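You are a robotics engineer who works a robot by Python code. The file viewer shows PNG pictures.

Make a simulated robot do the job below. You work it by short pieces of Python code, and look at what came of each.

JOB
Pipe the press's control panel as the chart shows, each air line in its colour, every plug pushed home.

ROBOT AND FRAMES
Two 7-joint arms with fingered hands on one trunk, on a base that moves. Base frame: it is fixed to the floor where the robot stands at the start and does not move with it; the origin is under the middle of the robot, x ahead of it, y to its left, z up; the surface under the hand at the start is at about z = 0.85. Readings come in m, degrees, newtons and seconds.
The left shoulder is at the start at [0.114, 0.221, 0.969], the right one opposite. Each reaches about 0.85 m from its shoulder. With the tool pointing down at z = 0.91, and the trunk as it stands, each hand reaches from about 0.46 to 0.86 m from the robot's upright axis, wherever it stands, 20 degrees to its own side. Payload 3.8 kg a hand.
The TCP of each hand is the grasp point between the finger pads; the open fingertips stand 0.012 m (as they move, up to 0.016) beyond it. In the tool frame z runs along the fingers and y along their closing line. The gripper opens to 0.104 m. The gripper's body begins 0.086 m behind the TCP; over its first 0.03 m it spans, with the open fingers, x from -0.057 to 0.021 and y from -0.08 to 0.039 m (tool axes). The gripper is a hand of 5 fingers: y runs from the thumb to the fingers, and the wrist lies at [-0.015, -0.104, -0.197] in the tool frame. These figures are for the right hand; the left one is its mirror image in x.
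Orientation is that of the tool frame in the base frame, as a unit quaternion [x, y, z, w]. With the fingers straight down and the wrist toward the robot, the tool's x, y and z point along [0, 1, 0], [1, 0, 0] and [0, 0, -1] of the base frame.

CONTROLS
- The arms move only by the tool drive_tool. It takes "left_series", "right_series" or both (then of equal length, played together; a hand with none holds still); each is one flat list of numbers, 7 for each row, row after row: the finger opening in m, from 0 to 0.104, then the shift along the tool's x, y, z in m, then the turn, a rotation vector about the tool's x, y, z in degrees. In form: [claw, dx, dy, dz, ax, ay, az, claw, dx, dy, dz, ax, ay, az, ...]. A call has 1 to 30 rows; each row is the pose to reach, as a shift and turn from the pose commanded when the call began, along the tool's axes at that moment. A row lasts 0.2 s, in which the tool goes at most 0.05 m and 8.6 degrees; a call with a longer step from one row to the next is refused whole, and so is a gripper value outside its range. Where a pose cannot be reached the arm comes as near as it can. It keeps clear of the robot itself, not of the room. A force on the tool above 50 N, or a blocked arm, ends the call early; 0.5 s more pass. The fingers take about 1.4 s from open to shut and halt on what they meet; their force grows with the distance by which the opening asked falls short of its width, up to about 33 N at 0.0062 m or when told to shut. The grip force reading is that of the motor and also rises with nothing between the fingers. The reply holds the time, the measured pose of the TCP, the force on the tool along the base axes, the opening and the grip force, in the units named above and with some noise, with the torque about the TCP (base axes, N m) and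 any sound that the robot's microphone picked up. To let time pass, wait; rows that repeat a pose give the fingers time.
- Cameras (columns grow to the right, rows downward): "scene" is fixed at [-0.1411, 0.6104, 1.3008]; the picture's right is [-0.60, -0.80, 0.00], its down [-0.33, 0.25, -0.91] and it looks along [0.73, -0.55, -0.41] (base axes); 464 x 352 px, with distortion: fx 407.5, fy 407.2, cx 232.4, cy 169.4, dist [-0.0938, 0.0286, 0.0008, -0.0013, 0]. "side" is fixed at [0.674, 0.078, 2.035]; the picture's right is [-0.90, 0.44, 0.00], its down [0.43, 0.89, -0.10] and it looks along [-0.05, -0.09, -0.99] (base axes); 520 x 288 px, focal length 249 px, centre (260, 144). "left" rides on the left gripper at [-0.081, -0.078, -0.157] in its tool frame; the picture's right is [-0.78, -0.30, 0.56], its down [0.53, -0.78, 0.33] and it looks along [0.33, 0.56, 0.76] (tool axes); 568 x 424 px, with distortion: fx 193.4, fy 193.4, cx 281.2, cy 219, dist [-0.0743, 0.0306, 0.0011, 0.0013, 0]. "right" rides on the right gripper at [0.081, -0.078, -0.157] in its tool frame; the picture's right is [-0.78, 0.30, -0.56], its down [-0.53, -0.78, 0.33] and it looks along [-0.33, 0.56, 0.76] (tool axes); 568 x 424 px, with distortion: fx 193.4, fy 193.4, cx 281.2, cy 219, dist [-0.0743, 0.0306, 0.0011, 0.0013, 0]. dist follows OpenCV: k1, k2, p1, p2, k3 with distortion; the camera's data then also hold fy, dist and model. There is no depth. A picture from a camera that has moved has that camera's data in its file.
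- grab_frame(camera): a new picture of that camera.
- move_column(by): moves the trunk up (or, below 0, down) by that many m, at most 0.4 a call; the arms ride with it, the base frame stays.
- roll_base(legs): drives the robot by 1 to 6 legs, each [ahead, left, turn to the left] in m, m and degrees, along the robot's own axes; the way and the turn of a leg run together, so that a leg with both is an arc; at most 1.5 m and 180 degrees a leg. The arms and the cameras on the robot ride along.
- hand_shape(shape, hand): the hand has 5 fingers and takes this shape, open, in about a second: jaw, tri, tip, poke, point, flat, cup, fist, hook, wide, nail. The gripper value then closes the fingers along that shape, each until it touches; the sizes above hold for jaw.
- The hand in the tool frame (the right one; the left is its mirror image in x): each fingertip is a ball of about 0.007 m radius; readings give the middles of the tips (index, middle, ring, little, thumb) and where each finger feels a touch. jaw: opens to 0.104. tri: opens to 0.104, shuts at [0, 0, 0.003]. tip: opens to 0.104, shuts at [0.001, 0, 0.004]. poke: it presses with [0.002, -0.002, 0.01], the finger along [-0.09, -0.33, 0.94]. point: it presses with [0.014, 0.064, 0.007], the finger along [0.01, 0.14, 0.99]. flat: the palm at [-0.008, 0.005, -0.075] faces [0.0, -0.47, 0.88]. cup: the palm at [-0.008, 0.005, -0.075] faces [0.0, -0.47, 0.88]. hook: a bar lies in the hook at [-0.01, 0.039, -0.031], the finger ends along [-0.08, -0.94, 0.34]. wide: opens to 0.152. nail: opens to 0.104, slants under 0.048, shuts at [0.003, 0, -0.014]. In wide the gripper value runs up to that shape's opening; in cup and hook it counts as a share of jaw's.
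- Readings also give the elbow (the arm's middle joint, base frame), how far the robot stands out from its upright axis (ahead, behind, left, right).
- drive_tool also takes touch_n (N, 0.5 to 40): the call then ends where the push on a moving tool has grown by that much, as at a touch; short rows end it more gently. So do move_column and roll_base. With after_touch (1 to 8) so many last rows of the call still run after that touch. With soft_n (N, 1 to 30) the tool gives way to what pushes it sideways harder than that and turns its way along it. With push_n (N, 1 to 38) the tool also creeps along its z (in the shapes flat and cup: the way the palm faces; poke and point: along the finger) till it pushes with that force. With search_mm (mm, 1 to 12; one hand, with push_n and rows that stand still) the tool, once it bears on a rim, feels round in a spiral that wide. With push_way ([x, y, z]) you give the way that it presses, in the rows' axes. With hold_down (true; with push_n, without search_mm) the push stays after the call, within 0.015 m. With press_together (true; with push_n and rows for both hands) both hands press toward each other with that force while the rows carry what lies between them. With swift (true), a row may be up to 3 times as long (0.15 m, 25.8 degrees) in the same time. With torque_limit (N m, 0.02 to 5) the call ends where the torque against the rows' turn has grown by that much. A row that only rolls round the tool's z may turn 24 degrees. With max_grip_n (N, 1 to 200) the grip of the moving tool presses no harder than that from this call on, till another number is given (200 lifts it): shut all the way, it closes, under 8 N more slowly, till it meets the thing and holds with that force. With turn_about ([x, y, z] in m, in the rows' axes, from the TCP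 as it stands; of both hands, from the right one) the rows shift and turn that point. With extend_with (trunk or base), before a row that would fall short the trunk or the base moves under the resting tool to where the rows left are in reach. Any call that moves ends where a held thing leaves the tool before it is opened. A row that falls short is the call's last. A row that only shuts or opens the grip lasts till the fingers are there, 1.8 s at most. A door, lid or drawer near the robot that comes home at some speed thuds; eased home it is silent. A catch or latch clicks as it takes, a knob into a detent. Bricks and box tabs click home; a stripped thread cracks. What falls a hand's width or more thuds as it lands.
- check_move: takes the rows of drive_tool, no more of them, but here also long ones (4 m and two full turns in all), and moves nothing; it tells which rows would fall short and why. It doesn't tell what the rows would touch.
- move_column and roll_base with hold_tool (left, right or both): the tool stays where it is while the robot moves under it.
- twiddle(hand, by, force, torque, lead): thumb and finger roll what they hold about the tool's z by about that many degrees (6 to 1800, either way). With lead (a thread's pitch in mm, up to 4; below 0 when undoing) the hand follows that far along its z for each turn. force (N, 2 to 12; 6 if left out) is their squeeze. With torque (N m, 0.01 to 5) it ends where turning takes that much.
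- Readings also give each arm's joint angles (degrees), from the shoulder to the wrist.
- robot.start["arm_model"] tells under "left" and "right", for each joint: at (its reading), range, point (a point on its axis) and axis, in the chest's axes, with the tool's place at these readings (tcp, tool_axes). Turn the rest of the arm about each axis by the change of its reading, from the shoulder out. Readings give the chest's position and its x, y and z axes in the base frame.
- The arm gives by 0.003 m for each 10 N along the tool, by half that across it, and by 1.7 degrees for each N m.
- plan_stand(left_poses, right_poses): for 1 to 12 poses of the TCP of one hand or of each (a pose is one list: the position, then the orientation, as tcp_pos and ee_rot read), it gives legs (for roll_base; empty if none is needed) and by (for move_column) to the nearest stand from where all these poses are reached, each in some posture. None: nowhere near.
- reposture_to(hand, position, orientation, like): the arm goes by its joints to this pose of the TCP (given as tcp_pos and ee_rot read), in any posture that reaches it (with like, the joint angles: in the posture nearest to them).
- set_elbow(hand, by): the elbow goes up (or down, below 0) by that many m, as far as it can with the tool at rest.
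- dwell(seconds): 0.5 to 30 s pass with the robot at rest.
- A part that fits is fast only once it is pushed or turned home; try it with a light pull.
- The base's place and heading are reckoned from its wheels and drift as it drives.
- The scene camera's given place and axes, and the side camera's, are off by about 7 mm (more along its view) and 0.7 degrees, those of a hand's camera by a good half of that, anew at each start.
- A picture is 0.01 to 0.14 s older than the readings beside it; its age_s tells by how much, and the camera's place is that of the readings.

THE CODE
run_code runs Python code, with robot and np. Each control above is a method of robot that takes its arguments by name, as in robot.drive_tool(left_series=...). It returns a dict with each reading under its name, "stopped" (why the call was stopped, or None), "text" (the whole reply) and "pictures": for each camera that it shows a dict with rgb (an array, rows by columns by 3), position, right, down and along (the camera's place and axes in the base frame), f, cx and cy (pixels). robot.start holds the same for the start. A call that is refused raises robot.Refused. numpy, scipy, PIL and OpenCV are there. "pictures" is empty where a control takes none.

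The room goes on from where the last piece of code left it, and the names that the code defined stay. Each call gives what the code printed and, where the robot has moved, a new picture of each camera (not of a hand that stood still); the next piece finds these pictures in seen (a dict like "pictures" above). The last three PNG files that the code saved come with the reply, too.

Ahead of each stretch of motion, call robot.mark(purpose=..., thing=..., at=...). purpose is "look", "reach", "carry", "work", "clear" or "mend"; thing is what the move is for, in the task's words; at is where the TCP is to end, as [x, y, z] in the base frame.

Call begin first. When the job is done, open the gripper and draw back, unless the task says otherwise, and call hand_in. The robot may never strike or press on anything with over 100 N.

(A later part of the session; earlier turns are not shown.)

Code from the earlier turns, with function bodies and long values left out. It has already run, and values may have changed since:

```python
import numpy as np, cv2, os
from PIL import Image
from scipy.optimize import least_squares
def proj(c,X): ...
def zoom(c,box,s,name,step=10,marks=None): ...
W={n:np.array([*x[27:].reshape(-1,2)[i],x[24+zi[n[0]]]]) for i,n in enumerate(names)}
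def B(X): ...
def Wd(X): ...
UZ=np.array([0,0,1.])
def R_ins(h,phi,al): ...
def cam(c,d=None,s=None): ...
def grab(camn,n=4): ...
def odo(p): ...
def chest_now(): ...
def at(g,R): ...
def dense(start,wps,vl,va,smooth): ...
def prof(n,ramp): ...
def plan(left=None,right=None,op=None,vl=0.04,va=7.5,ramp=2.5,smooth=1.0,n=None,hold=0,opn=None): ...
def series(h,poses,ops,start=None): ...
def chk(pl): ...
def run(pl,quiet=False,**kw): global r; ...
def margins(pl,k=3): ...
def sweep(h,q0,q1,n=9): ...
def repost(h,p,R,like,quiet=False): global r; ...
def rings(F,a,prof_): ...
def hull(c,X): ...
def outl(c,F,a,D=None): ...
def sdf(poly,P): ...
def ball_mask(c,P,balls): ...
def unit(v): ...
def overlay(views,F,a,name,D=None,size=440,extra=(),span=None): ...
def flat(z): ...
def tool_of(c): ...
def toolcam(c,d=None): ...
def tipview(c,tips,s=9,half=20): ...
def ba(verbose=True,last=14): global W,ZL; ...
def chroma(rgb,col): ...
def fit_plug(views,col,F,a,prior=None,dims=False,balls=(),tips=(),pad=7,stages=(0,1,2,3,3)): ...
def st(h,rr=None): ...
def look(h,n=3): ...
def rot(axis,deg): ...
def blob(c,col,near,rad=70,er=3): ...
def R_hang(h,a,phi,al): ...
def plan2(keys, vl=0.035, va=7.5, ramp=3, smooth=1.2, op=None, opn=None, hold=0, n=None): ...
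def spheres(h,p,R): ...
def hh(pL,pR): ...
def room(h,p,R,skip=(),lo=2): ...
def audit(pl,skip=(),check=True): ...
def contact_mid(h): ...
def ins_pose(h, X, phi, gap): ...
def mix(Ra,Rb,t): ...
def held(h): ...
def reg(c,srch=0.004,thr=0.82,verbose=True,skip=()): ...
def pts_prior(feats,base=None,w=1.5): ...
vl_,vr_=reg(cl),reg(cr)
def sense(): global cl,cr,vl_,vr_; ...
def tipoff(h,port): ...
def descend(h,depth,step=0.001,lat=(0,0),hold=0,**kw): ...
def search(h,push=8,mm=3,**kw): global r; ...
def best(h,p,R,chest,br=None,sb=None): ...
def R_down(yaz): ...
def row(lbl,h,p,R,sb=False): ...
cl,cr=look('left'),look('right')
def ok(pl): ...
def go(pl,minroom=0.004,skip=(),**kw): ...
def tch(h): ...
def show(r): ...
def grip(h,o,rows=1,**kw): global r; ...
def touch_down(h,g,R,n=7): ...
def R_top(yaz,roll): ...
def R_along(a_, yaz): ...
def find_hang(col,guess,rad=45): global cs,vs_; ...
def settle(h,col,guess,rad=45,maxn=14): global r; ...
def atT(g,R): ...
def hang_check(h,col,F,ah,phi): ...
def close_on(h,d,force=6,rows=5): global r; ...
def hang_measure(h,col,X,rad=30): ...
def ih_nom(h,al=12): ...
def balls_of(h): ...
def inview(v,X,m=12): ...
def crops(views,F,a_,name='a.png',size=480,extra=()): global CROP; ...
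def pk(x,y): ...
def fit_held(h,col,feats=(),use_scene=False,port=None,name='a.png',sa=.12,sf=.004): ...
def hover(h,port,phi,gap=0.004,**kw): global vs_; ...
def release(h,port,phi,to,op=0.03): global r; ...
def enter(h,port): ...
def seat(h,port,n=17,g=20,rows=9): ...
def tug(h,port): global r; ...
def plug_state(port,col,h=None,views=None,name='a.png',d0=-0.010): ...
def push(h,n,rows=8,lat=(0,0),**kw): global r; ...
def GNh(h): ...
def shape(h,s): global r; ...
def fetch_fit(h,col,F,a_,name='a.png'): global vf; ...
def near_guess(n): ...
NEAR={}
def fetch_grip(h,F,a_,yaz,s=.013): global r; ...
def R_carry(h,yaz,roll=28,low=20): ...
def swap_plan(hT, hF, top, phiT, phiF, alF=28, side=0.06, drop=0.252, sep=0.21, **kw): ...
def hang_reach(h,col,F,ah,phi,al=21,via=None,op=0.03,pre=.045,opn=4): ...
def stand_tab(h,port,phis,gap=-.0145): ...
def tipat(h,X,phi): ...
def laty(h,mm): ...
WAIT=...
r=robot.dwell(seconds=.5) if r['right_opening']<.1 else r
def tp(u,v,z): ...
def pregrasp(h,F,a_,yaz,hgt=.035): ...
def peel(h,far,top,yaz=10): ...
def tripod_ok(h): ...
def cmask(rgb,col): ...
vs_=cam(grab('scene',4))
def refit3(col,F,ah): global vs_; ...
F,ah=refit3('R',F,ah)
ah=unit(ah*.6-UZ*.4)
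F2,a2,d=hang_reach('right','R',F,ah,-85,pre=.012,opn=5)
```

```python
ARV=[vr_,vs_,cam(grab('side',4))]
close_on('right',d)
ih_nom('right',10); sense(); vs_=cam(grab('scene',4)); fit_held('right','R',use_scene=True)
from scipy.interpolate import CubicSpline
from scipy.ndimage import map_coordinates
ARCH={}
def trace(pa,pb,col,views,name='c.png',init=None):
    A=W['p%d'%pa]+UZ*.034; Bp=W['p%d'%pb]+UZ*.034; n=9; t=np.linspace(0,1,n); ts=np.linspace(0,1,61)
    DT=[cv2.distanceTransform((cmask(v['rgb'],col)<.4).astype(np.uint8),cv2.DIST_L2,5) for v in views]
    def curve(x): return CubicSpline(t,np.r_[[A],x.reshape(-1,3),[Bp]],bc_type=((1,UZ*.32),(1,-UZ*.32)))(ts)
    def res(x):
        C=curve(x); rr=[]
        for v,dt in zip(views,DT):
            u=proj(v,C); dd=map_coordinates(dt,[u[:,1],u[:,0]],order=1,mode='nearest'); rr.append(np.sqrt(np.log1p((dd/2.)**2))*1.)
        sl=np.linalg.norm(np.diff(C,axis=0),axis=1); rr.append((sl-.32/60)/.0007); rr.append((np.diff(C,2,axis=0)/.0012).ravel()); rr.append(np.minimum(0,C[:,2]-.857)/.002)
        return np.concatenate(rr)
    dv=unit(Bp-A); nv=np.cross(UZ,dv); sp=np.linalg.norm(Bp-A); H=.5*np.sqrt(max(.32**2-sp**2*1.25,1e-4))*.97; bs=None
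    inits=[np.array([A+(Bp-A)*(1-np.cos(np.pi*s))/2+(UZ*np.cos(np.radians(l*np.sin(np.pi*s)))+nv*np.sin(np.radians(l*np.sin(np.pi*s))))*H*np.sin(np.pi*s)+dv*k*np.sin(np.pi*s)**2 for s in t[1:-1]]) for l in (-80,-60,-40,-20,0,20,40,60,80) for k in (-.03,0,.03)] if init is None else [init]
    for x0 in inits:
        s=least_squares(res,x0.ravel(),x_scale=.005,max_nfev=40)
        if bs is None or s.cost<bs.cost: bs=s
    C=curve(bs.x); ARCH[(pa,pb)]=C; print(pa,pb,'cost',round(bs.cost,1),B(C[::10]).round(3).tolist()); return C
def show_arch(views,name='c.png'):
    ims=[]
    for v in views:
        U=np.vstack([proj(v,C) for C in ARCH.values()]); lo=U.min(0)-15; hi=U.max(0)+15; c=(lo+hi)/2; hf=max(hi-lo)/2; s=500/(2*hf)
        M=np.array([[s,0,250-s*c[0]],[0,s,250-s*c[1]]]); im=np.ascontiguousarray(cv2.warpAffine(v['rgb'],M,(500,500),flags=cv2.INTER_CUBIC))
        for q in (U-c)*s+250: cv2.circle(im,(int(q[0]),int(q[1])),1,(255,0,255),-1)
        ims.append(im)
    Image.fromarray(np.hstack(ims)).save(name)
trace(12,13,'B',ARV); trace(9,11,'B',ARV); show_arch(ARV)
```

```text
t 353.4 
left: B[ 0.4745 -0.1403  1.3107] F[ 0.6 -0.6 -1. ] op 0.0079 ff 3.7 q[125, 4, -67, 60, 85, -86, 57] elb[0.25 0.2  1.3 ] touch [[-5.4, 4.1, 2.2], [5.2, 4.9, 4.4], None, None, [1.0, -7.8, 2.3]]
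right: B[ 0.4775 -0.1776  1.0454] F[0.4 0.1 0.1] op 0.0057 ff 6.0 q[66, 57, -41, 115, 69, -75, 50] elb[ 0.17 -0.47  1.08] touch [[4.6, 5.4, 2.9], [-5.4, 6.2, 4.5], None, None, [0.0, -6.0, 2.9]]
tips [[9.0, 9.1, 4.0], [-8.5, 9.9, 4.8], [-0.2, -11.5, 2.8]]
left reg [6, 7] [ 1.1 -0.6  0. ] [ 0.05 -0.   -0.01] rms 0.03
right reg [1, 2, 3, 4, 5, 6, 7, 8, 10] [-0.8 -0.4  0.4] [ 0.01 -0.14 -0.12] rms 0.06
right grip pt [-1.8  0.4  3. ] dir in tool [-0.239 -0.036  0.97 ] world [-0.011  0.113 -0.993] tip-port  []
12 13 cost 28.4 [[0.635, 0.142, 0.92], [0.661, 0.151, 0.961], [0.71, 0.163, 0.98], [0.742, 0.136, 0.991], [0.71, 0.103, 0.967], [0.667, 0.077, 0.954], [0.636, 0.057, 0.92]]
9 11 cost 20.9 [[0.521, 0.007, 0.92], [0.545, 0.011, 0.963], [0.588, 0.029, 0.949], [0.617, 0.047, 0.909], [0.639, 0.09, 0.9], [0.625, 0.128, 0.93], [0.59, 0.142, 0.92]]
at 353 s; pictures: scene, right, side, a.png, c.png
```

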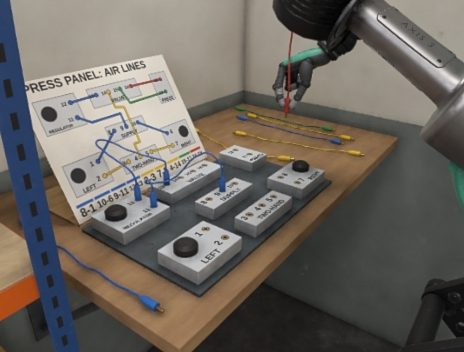

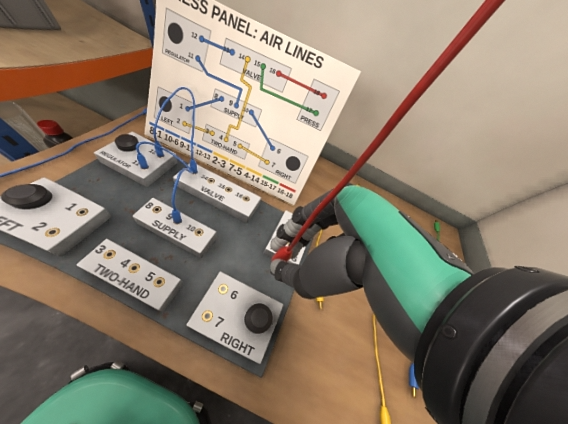

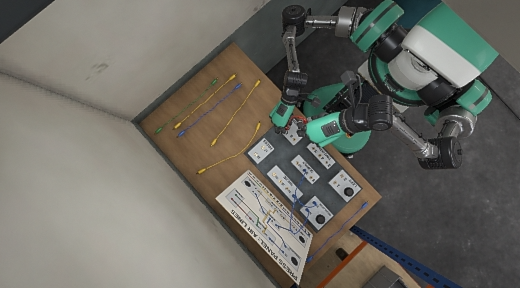

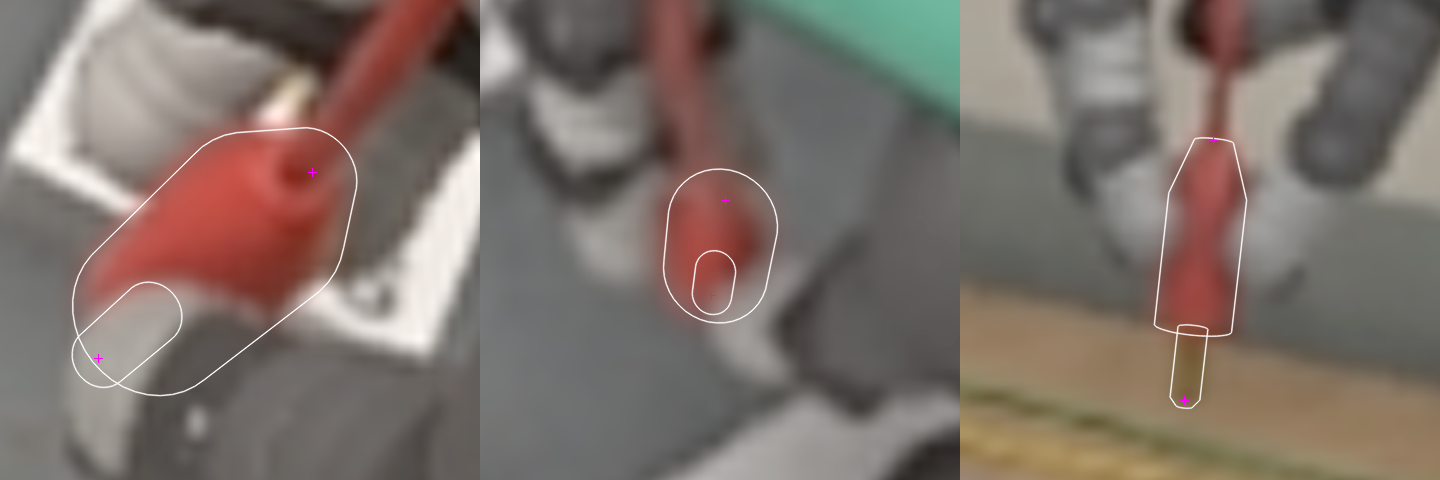

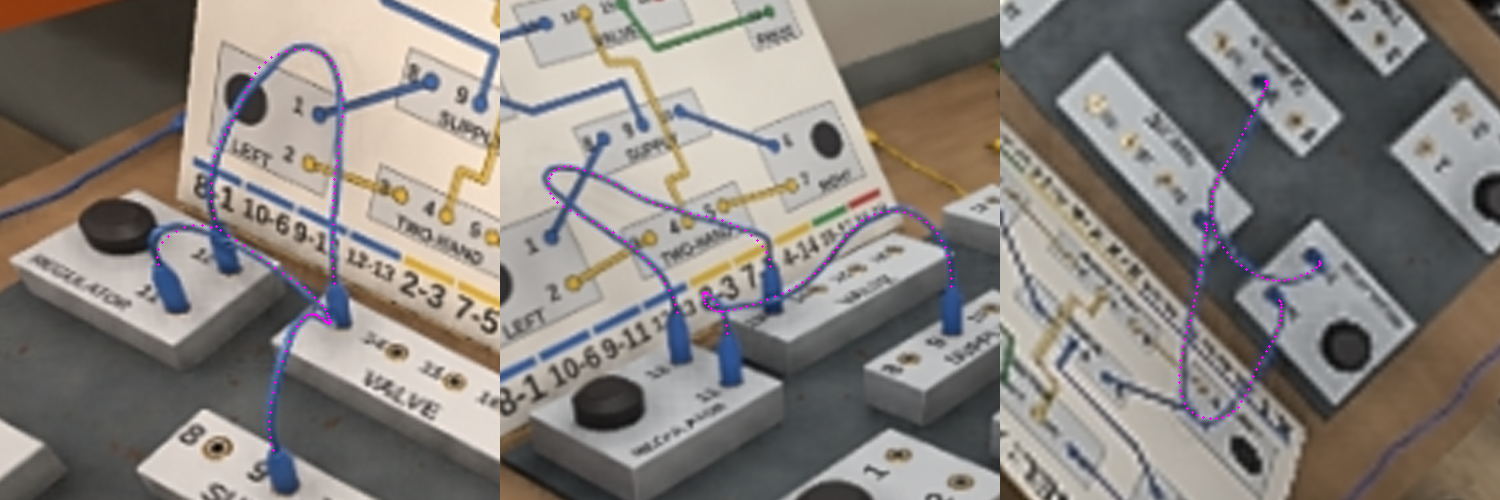

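```python
def cordroom(h,p,R):
    X,rad=spheres(h,p,R)
    return min((np.linalg.norm(X[:,None]-C[None],axis=2)-rad[:,None]-.002).min() for C in ARCH.values())
def stand_tab(h,port,phis,gap=-.0145):
    ch=chest_now()
    for phi in phis:
        p,R=ins_pose(h,W['p%d'%port],phi,gap); rm=room(h,p,R,(port,)); b=best(h,p,R,ch,-1,False)
        print(h,port,phi,{k:int(v*1e3) for k,v in rm.items() if v<.05},'cord',int(cordroom(h,p,R)*1e3),'joint',int(b[0]),b[1])
def pair_tab(pa,pb,Ls,Rs):
    for a in Ls: print(a,[int(1e3*hh(ins_pose('left',W['p%d'%pa],a,0),ins_pose('right',W['p%d'%pb],b,0))) for b in Rs])
stand_tab('left',16,(60,75,90,105,120)); stand_tab('right',18,(-45,-60,-75,-90)); pair_tab(16,18,(60,75,90,105,120),(-45,-60,-75,-90))
```

```text
left 16 60 {'blocks': 22, 'chart': 48} cord 49 joint 28 [ 93.   5. -91.  42.  93. -46.   8.]
left 16 75 {'blocks': 22} cord 48 joint 30 [ 92.   7. -90.  51.  73. -48.  38.]
left 16 90 {'blocks': 22} cord 50 joint 28 [ 91.   6. -88.  54.  58. -56.  60.]
left 16 105 {'blocks': 22} cord 44 joint 24 [ 91.   2. -89.  52.  51. -64.  78.]
left 16 120 {'blocks': 22} cord 42 joint 18 [ 91.  -5. -89.  45.  46. -73.  90.]
right 18 -45 {'blocks': 20} cord 205 joint 35 [ 86.  27. -73.  38. 109. -65. -39.]
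right 18 -60 {'blocks': 20} cord 213 joint 54 [ 87.  36. -82.  56. 104. -51. -14.]
right 18 -75 {'blocks': 20} cord 202 joint 63 [ 86.  41. -82.  68.  86. -46.  16.]
right 18 -90 {'blocks': 20} cord 181 joint 45 [ 94.  42. -95.  76.  73. -43.  47.]
60 [70, 77, 56, 31]
75 [78, 56, 29, 3]
90 [58, 32, 5, -21]
105 [40, 18, -3, -24]
120 [36, 21, 8, 0]
at 353 s; pictures: none, as the robot has not moved
```

```python
PB=lambda i:B(W['p%d'%i])
def cords_on(pl):
    for h,ps in pl[0].items(): print(h,'cords',[int(cordroom(h,*x)*1e3) for x in ps[::2]])
keys=[{'left':tipat('left',[.53,-.06,1.17],80),'right':tipat('right',[.53,-.22,1.0],-75)},
      {'left':tipat('left',PB(16)+[-.025,0,.10],80),'right':tipat('right',PB(18)+[-.02,-.02,.08],-65)},
      {'left':tipat('left',PB(16)+[0,0,.025],80),'right':tipat('right',PB(18)+[0,-.012,.04],-62)}]
pl=plan2(keys,vl=.03,ramp=4,hold=1); audit(pl,check=False); cords_on(pl)
robot.mark(purpose='carry',thing='red air line to ports 16 and 18',at=odo(keys[-1]['left'][0]))
go(pl,max_grip_n=12)
sense(); vs_=cam(grab('scene',4)); fit_held('left','R',port=16); fit_held('right','R',port=18,name='b.png')
```

```text
left {'wall': 260, 'rack': 321, 'bench': 96, 'blocks': 62, 'chart': 72, 'knob': 192, 'plugs': 96}
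right {'wall': 253, 'rack': 528, 'bench': 109, 'blocks': 75, 'chart': 88, 'knob': 137, 'plugs': 213}
hands [80, 79, 95, 121, 117, 88, 67, 58, 57, 57]
span [265, 252, 235, 224, 202, 175, 155, 144, 139, 138]
left [29, 36, 40, 38, 35, 31, 30]
right [29, 38, 48, 59, 60, 58, 57]
left cords [371, 344, 293, 242, 193, 148, 111, 87, 73, 70]
right cords [200, 204, 214, 222, 224, 224, 226, 226, 225, 224]
t 358.5 
left: B[ 0.634  -0.0713  0.9466] F[ 0.3  0.3 -0.5] op 0.0048 ff 12.4 q[95, 8, -87, 55, 68, -55, 46] elb[0.3  0.21 1.14] touch [[-5.7, 5.0, 2.6], [6.1, 4.9, 5.0], None, None, [0.9, -6.1, 2.9]]
right: B[ 0.6331 -0.209   0.9591] F[-0.1 -0.5 -0.3] op 0.005 ff 12.4 q[76, 32, -47, 60, 77, -69, -8] elb[ 0.25 -0.38  1.07] touch [[5.4, 4.6, 3.1], [-5.0, 7.2, 4.9], None, None, [-0.5, -5.6, 2.5]]
left miss [-1.5  0.6 -0.4] 0.41
right miss [ 0.5  0.3 -1.8] 0.26
left reg [10, 14, 17, 18] [0.2 0.5 0.1] [-0.01 -0.06 -0.04] rms 0.11
right reg [6, 10, 16, 17, 18] [-0.5  0.1 -1.2] [-0.01 -0.01 -0.03] rms 0.07
left grip pt [-0.3 -0.   4.4] dir in tool [ 0.189 -0.045  0.981] world [-0.029  0.02  -0.999] tip-port [-2.  -0.1 24.7] []
right grip pt [-1.7  1.3  2.5] dir in tool [-0.269 -0.04   0.962] world [ 0.01  -0.033 -0.999] tip-port [  0.  -10.8  39. ] []
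at 359 s; pictures: scene, right, left, side, a.png, b.png
```

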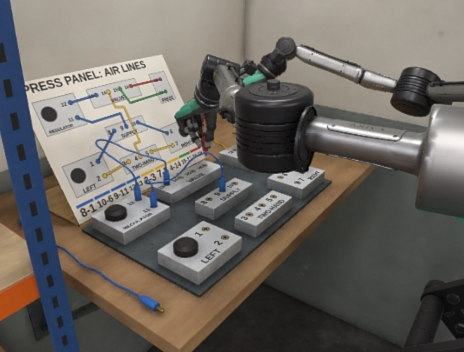

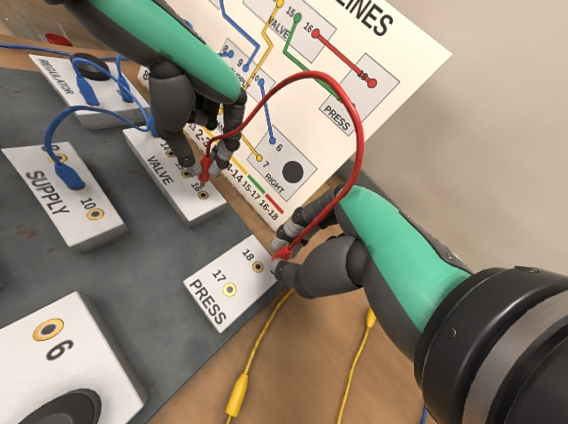

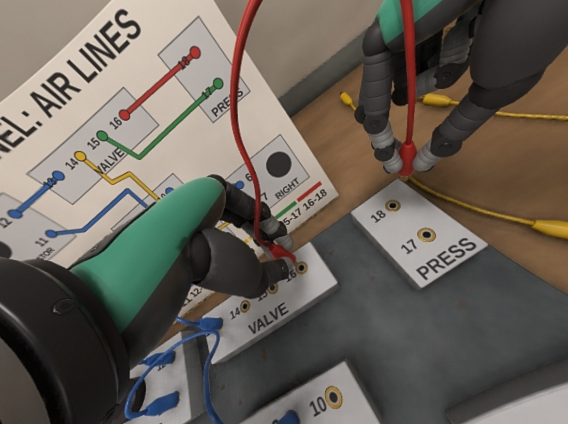

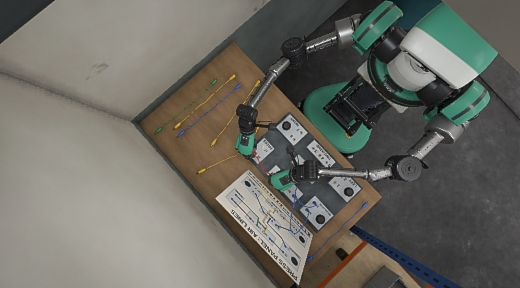

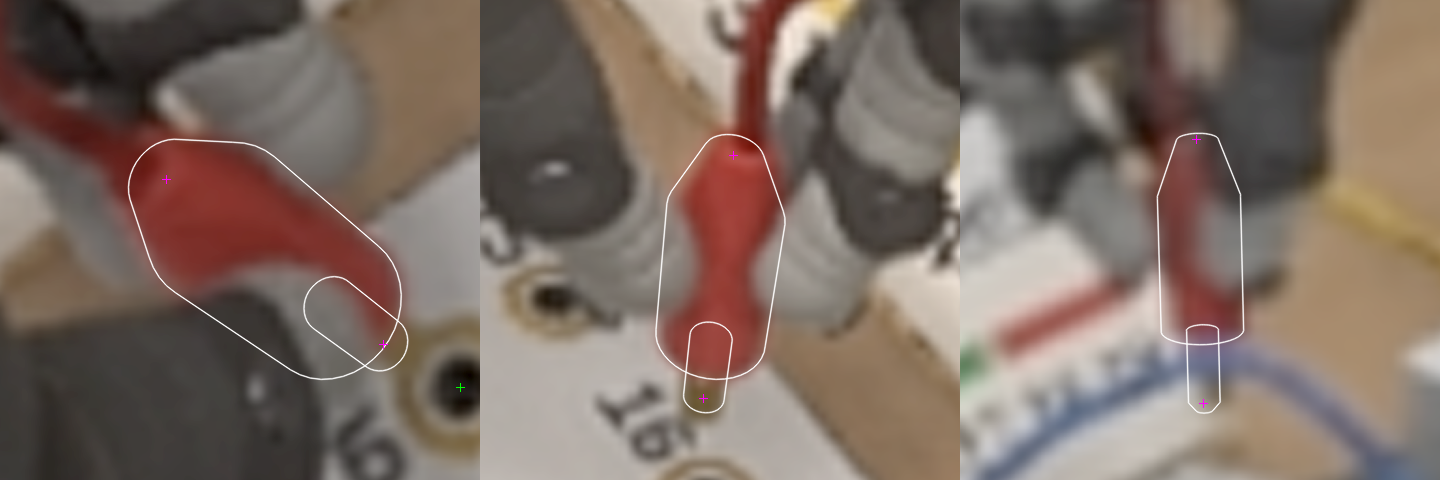

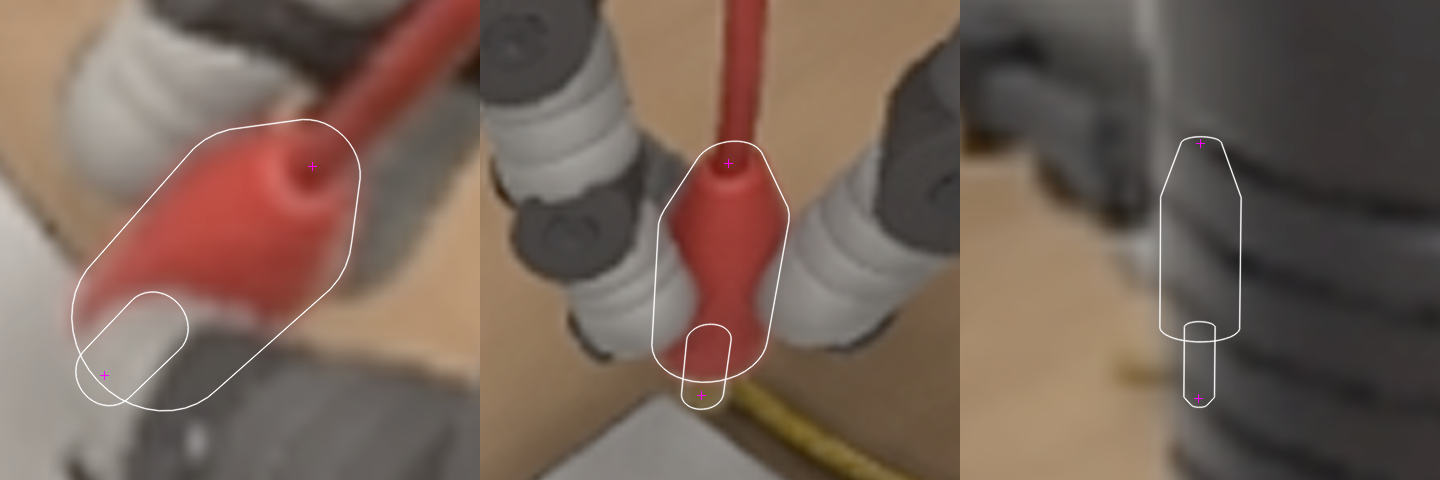

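```python
def refine(h,col,port,feats,name='b.png',**kw):
    F0,a0=held(h); own=vl_ if h=='left' else vr_; oth=vr_ if h=='left' else vl_
    crops([own]+([oth] if inview(oth,F0) else [])+[vs_],F0,a0,name); fit_held(h,col,port=port,feats=feats,name=name,**kw)
refine('right','R',18,[(-.034,310,169),(-.034,724,166),(.0135,704,398)],name='c.png')
refine('left','R',16,[(-.034,143,162),(-.034,746,148),(.0135,703,403)])
hover('left',16,80)
fit_held('left','R',port=16,sa=.02,sf=.002)
```

```text
right grip pt [-1.9  1.3  3. ] dir in tool [-0.269 -0.052  0.962] world [-0.001 -0.038 -0.999] tip-port [ -0.2 -11.1  38.5] [[0.2, -0.2], [0.3, -0.0], [0.0, -0.1]]
left grip pt [0.5 1.3 4.6] dir in tool [ 0.146 -0.104  0.984] world [-0.095 -0.012 -0.995] tip-port [-2.6 -0.7 24.6] [[0.2, 0.2], [0.1, -0.2], [-0.1, 0.1]]
t 359.6 
left: B[ 0.6343 -0.0717  0.9261] F[-0.4  0.  -0.1] op 0.0048 ff 11.9 q[93, 11, -90, 61, 60, -51, 54] elb[0.29 0.23 1.12] touch [[-5.3, 4.6, 3.5], [5.8, 5.6, 5.4], None, None, [0.5, -5.4, 2.9]]
right: B[ 0.6315 -0.2074  0.9595] F[ 1.1 -0.2  0.8] op 0.0052 ff 11.7 q[76, 32, -47, 60, 77, -69, -8] elb[ 0.25 -0.38  1.07] touch [[6.0, 5.4, 3.0], [-5.8, 7.3, 5.3], None, None, [1.0, -4.9, 2.5]]
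left reg [10, 14, 17, 18] [ 0. -0.  2.] [-0.02 -0.01 -0.03] rms 0.06
right reg [6, 10, 17, 18] [-0.5  0.2 -1.2] [-0.   -0.01 -0.05] rms 0.05
tip-port [-0.7 -0.5  5.1]
left grip pt [0.4 1.1 4.8] dir in tool [ 0.146 -0.106  0.984] world [-0.007 -0.009 -1.   ] tip-port [-1.  -0.5  4.9] []
at 360 s; pictures: scene, left, side, c.png, b.png, a.png
```

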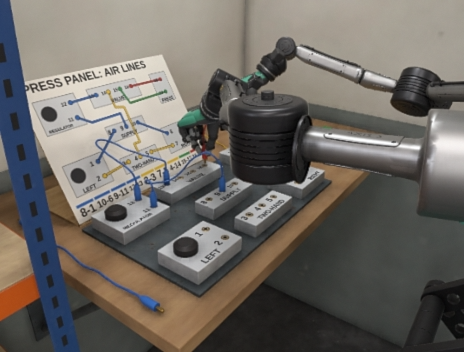

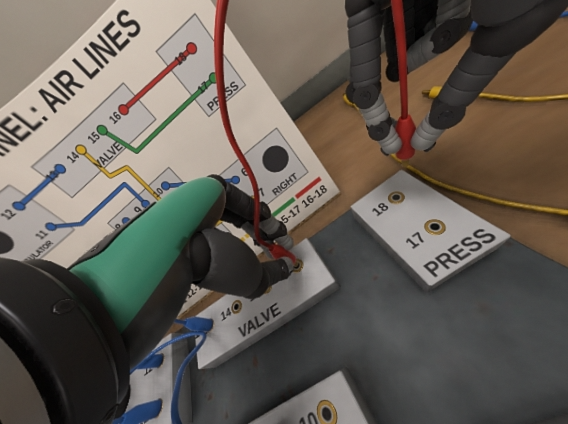

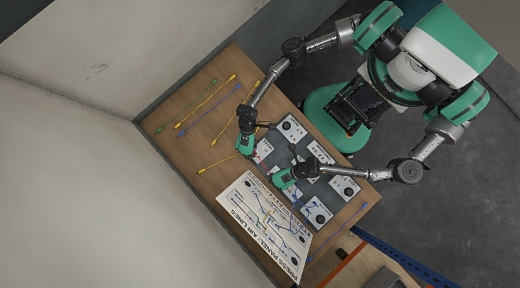

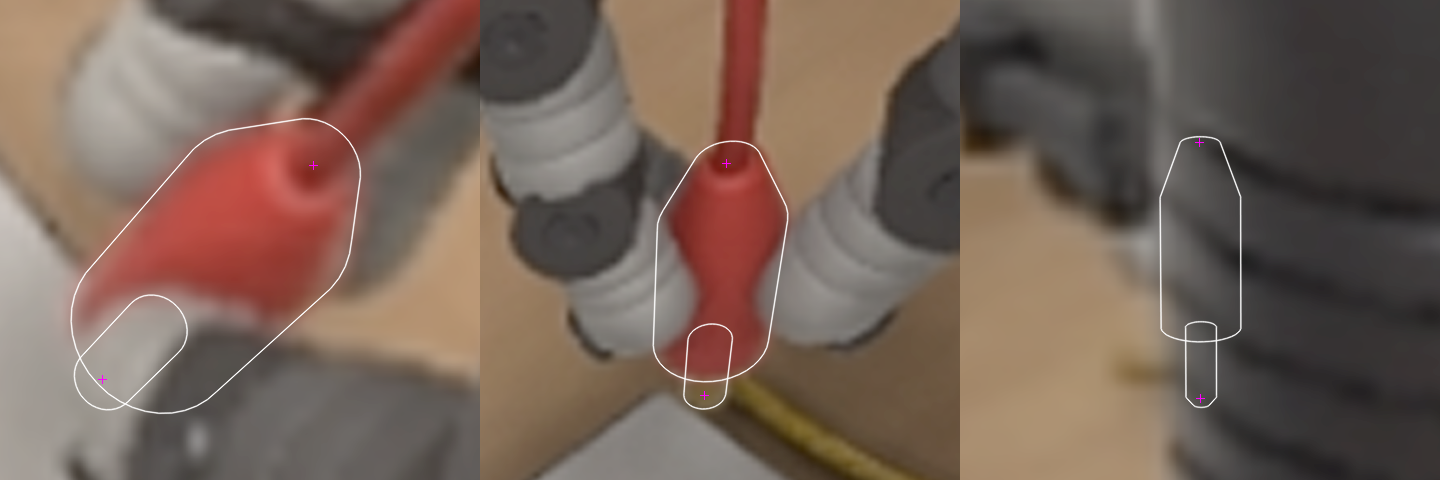

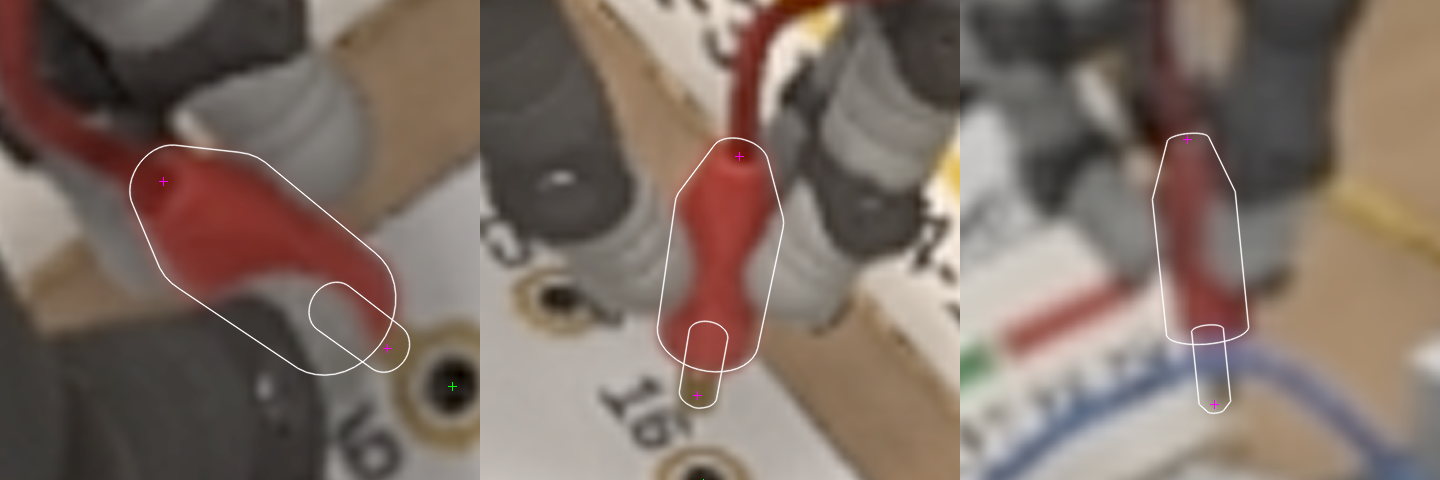

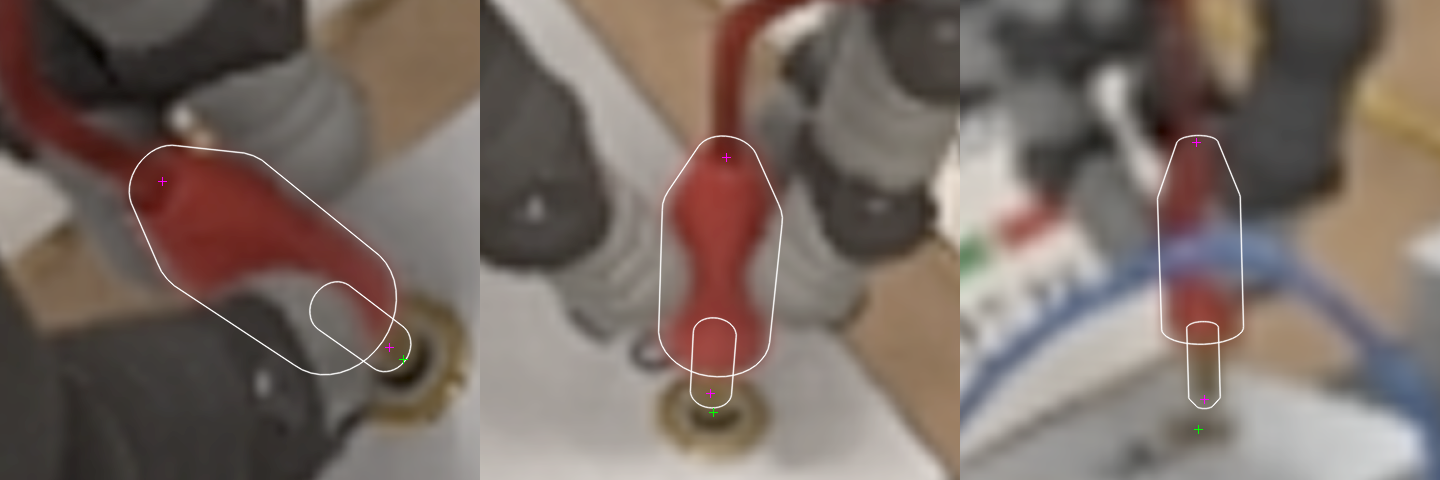

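```python
def home(h,port,n=18,g=15,ly=-1.):
    if not enter(h,port): return False
    push(h,n,8,lat=laty(h,ly),max_grip_n=g); print('depth',tipoff(h,port).round(1))
    if 'snap' not in r['text']: return False
    return tug(h,port)
done=home('left',16); print(done)
```

```text
entered [ 0.2  1.5 -5.6] [ 0.9 -0.6  3.7]  0.0051 [[-4.4, 5.1, 2.9], [4.9, 5.7, 7.1], None, None, [1.1, -6.3, 3.1]]
t 364.3 
left: B[ 0.6342 -0.071   0.9054] F[ 1.9  0.4 13. ] op 0.0069 ff 15.2 q[92, 11, -92, 61, 58, -48, 55] elb[0.29 0.23 1.12] touch [[-4.7, 4.0, 2.8], [7.7, 5.1, 6.9], None, None, [0.6, -5.6, 2.9]]
right: B[ 0.6305 -0.208   0.9602] F[-0.1 -0.7 -0.5] op 0.0052 ff 11.4 q[76, 32, -47, 60, 77, -69, -8] elb[ 0.25 -0.38  1.08] touch [[6.0, 6.1, 3.0], [-4.5, 7.5, 4.9], None, None, [1.3, -5.7, 3.1]]
EXTRA ['heard: snap']
depth [ -0.3   0.1 -16.8]
tug [ 1.4 -1.8 -4.6] [ -1.    1.9 -15. ] 0.0064 []
True
at 366 s; pictures: scene, left, side
```

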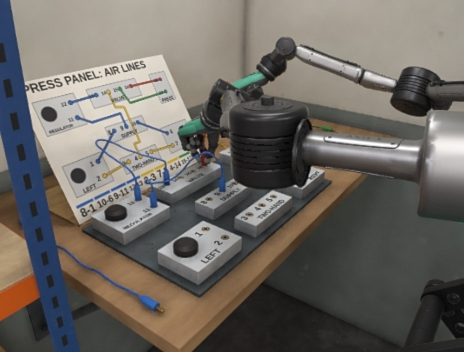

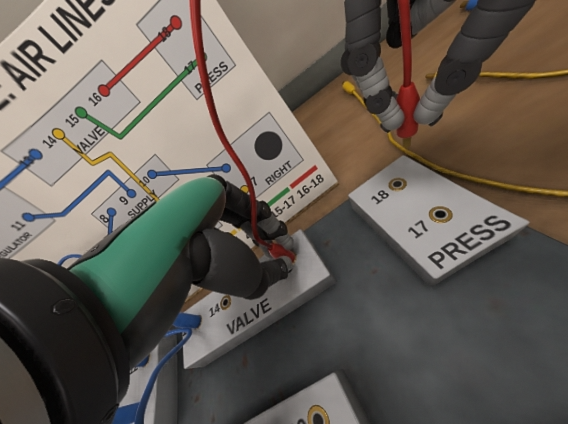

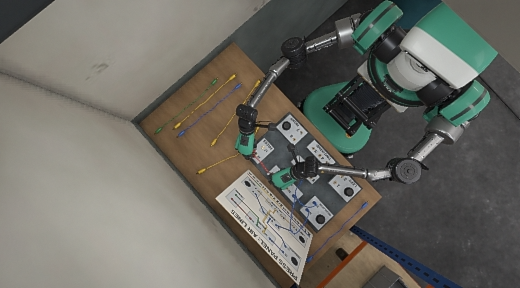

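```python
to=(Wd([.62,-.028,.975]),R_ins('left',80,15))
w=release('left',16,80,to)
pl=plan(left=w,right=[tipat('right',PB(18)+[0,0,.025],-62),tipat('right',PB(18)+[0,0,.006],-62)],vl=.018,smooth=.7,hold=1); cords_on(pl)
go(pl,skip=(16,),minroom=0)
sense(); vs_=cam(grab('scene',4)); plug_state(16,'R',d0=-.014,name='b.png'); fit_held('right','R',port=18,sa=.02,sf=.002)
```

```text
released 0.0307 None
left cords [43, 43, 39, 42, 42]
right cords [222, 217, 214, 214, 214]
left room {'blocks': 22}
t 370.1 
left: B[ 0.6201 -0.0264  0.9756] F[-0.8 -0.2 -0.5] op 0.0307 ff 0.0 q[95, 20, -83, 66, 72, -57, 44] elb[0.28 0.27 1.14]
right: B[ 0.6333 -0.1969  0.9263] F[-0.5  0.4  0. ] op 0.0049 ff 11.7 q[72, 32, -46, 59, 77, -65, -9] elb[ 0.24 -0.38  1.05] touch [[4.7, 5.5, 2.4], [-5.8, 6.6, 5.4], None, None, [0.7, -4.8, 3.1]]
left miss [0.1 1.6 0.6] 0.35
right miss [ 1.5  0.8 -0.6] 0.23
left reg [6, 8, 10, 15, 17] [ 0.2 -0.6  0. ] [ 0.   -0.03 -0.05] rms 0.08
right reg [6, 10, 14, 15, 17] [-0.7 -1.1 -0.4] [-0.04 -0.   -0.06] rms 0.13
port 16 face over ring -0.9 mm lean [-1.3  2.2]
right grip pt [-2.2  1.7  3. ] dir in tool [-0.268 -0.052  0.962] world [ 0.002 -0.    -1.   ] tip-port [1.6 0.4 5.8] []
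at 370 s; pictures: scene, right, left, side, b.png, a.png
```

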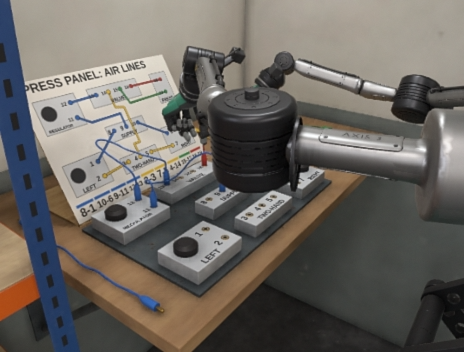

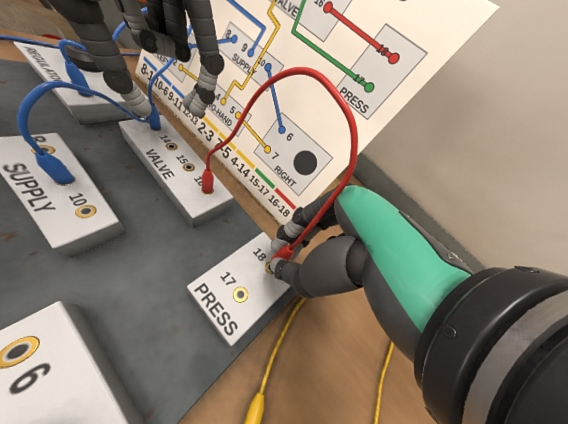

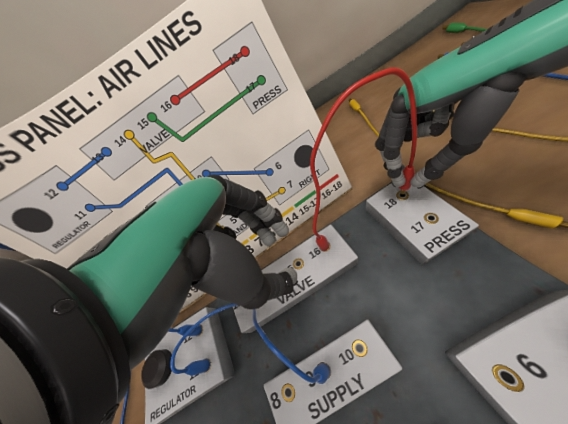

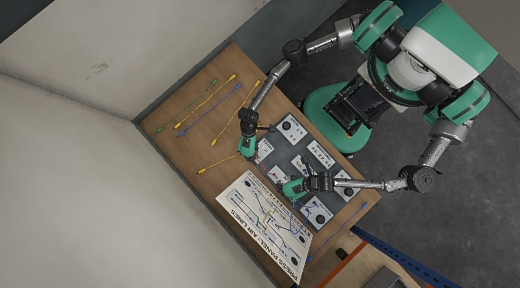

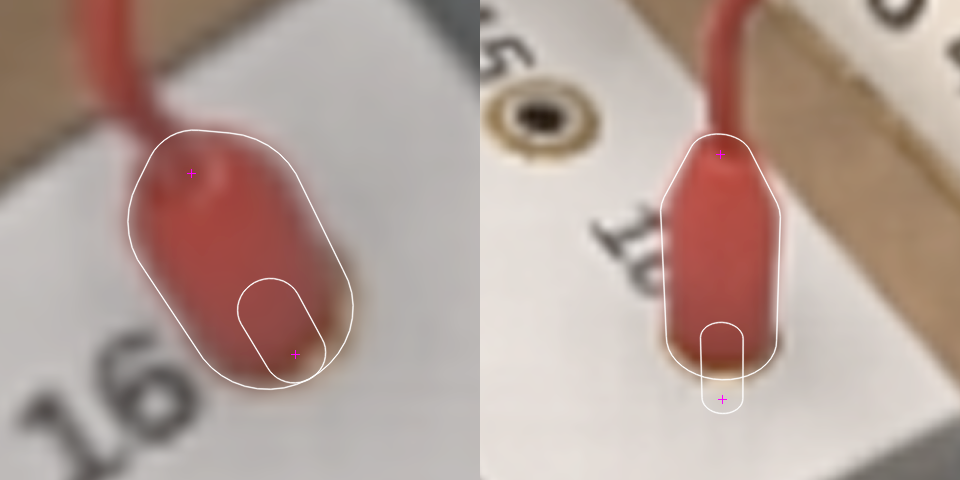

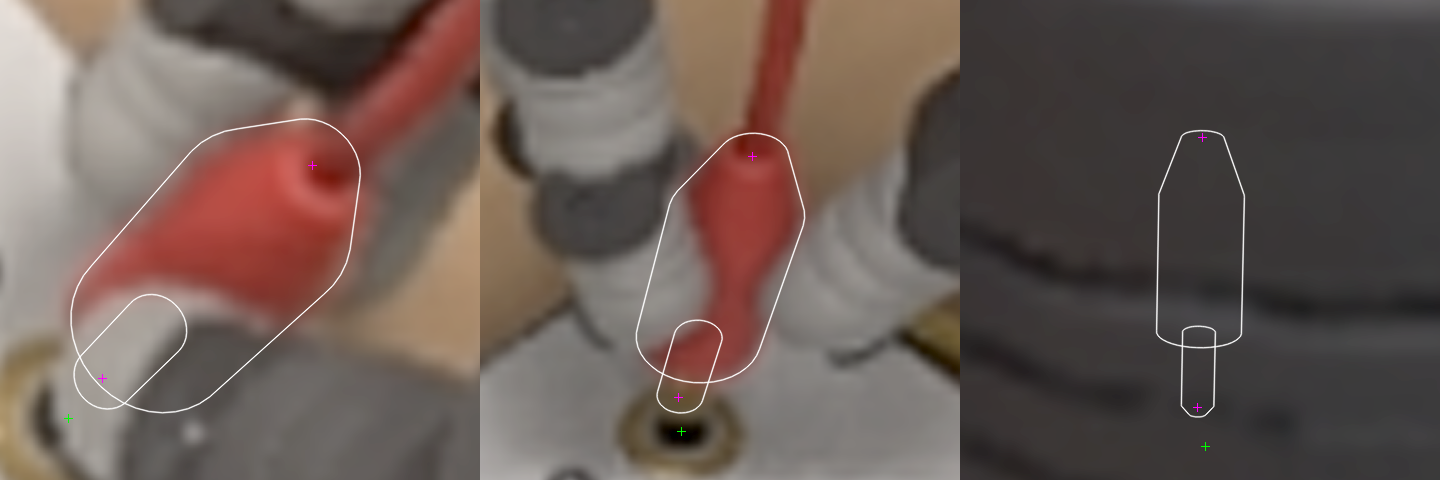

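```python
refine('right','R',18,[(-.034,323,170),(-.034,755,153),(.0135,679,397)])
done=home('right',18); print(done)
```

```text
right grip pt [-2.8  1.7  3. ] dir in tool [-0.256 -0.052  0.965] world [-0.004  0.011 -1.   ] tip-port [1.7 0.3 5.5] [[-0.1, 0.0], [-0.1, -0.0], [-0.0, 0.1]]
entered [-1.5 -1.  -6.3] [ 1.  -0.8  3.5]  0.0046 [[5.2, 6.3, 3.1], [-5.9, 6.7, 6.9], None, None, [0.2, -5.4, 3.2]]
t 374.9 
left: B[ 0.6173 -0.0272  0.9766] F[ 0.3 -0.4 -0.9] op 0.0307 ff 0.0 q[95, 20, -83, 66, 72, -57, 44] elb[0.28 0.27 1.14]
right: B[ 0.6297 -0.1975  0.9034] F[ 1.  -1.1 16.2] op 0.005 ff 15.3 q[69, 31, -46, 59, 78, -62, -11] elb[ 0.24 -0.37  1.04] touch [[5.2, 6.1, 2.7], [-6.4, 7.7, 6.6], None, None, [-1.0, -4.5, 2.9]]
EXTRA ['heard: snap']
depth [ -1.    0.5 -17.7]
tug [ 0.5 -0.5 -4.5] [ -1.5  -0.6 -14.8] 0.0056 []
True
at 378 s; pictures: scene, right, side, b.png
```

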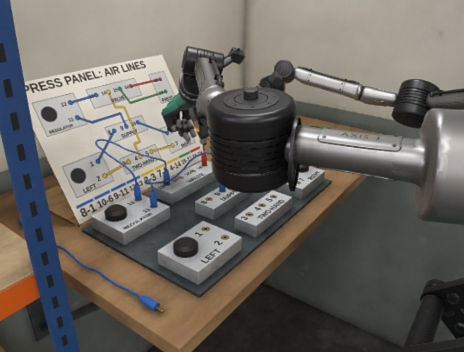

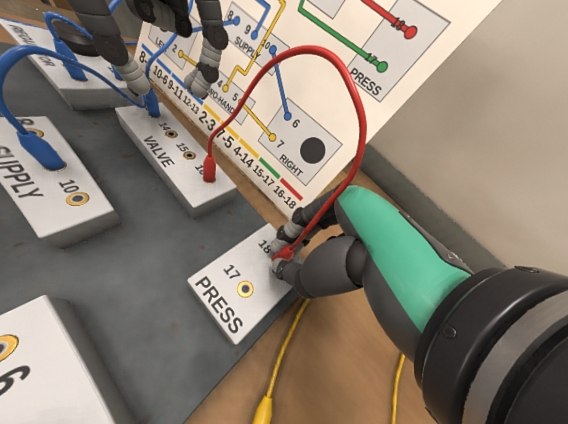

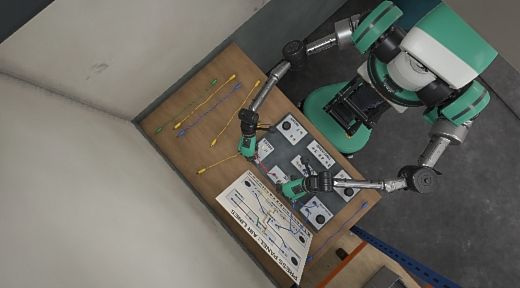

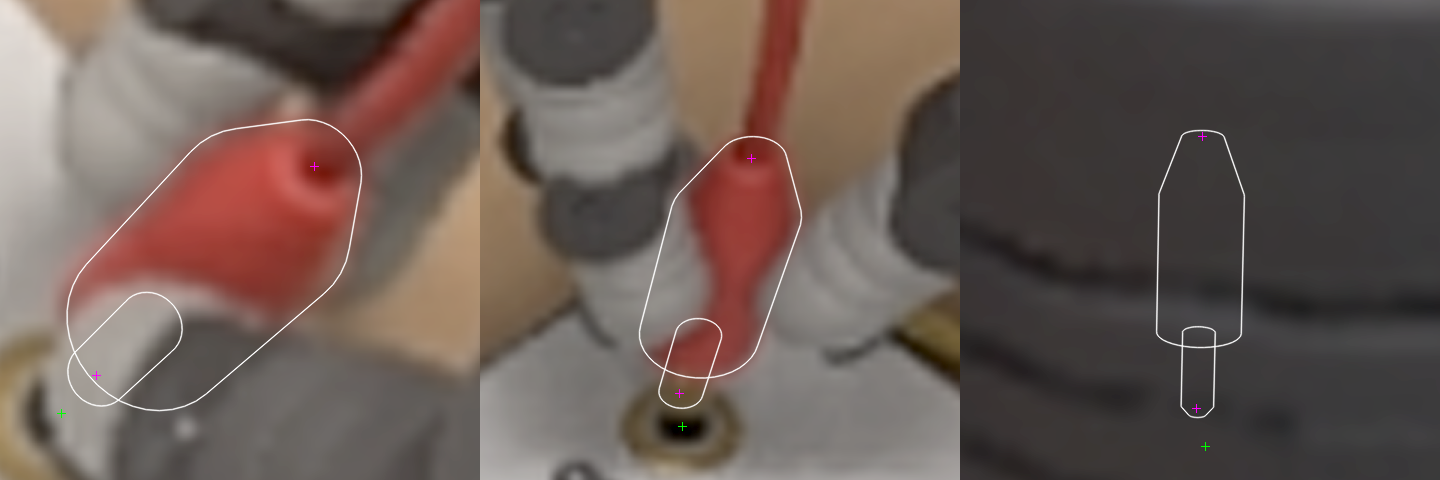

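```python
F,a_=NEAR['Gn']; to=pregrasp('right',F,a_,-90,hgt=.06); Rk=to[1]
w=release('right',18,-62,to); R0=w[0][1]
wr=w[:2]+[(Wd([.63,-.33,.99]),mix(R0,Rk,.3)),(Wd([.56,-.53,.98]),mix(R0,Rk,.9)),to]
wl=[(Wd([.57,-.03,1.06]),R_ins('left',80,18)),WAIT]
pl=plan(right=wr,left=wl,vl=.04,smooth=.9,ramp=4,hold=1); audit(pl,skip=(18,),check=False); cords_on(pl)
go(pl,skip=(18,),minroom=0)
robot.mark(purpose='reach',thing='plug of the green air line',at=odo(to[0]-UZ*.06))
shape('right','nail')
sense(); plug_state(18,'R',d0=-.014,name='b.png',views=[vl_])
F,a_=fetch_fit('right','G',F,a_)
```

```text
released 0.0316 None
left {'wall': 275, 'rack': 261, 'bench': 125, 'blocks': 91, 'chart': 100, 'knob': 191, 'plugs': 57}
right {'wall': 46, 'rack': 556, 'bench': 53, 'blocks': 21, 'chart': 64, 'knob': 132, 'plugs': 103}
hands [128, 143, 163, 177, 197, 223, 248, 272, 290, 308, 329, 335]
left [44, 46, 49, 50, 51, 47, 43, 42]
right [54, 61, 56, 48, 39, 32, 33, 35]
left cords [41, 43, 53, 64, 78, 92, 105, 118, 129, 139, 148, 151]
right cords [215, 240, 279, 312, 331, 347, 369, 398, 433, 449, 465, 470]
right room {'blocks': 21}
t 385.4 
left: B[ 0.4606 -0.1004  1.0807] F[ 0.5 -0.4  0.4] op 0.0307 ff 0.1 q[103, 26, -78, 101, 70, -71, 75] elb[0.27 0.31 1.18]
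right: B[ 0.5407 -0.5993  0.9087] F[0.5 1.  0.4] op 0.0318 ff 0.1 q[75, 48, -52, 50, 28, -92, 84] elb[ 0.2  -0.44  1.09]
left miss [-1.4 -0.4  0.7] 0.37
right miss [ 1.8 -1.4  5.3] 0.3
left reg [1, 2, 3, 4, 5, 6, 7, 8] [-0.1 -1.  -0. ] [ 0.01  0.   -0.03] rms 0.06
right no ports
port 18 face over ring -0.2 mm lean [-1.6 -0.4]
plug [ 0.5261 -0.597   0.858 ] az -174.8 in tool [-5.4 -3.1 65.7]
at 390 s; pictures: scene, right, left, side, b.png, a.png
```

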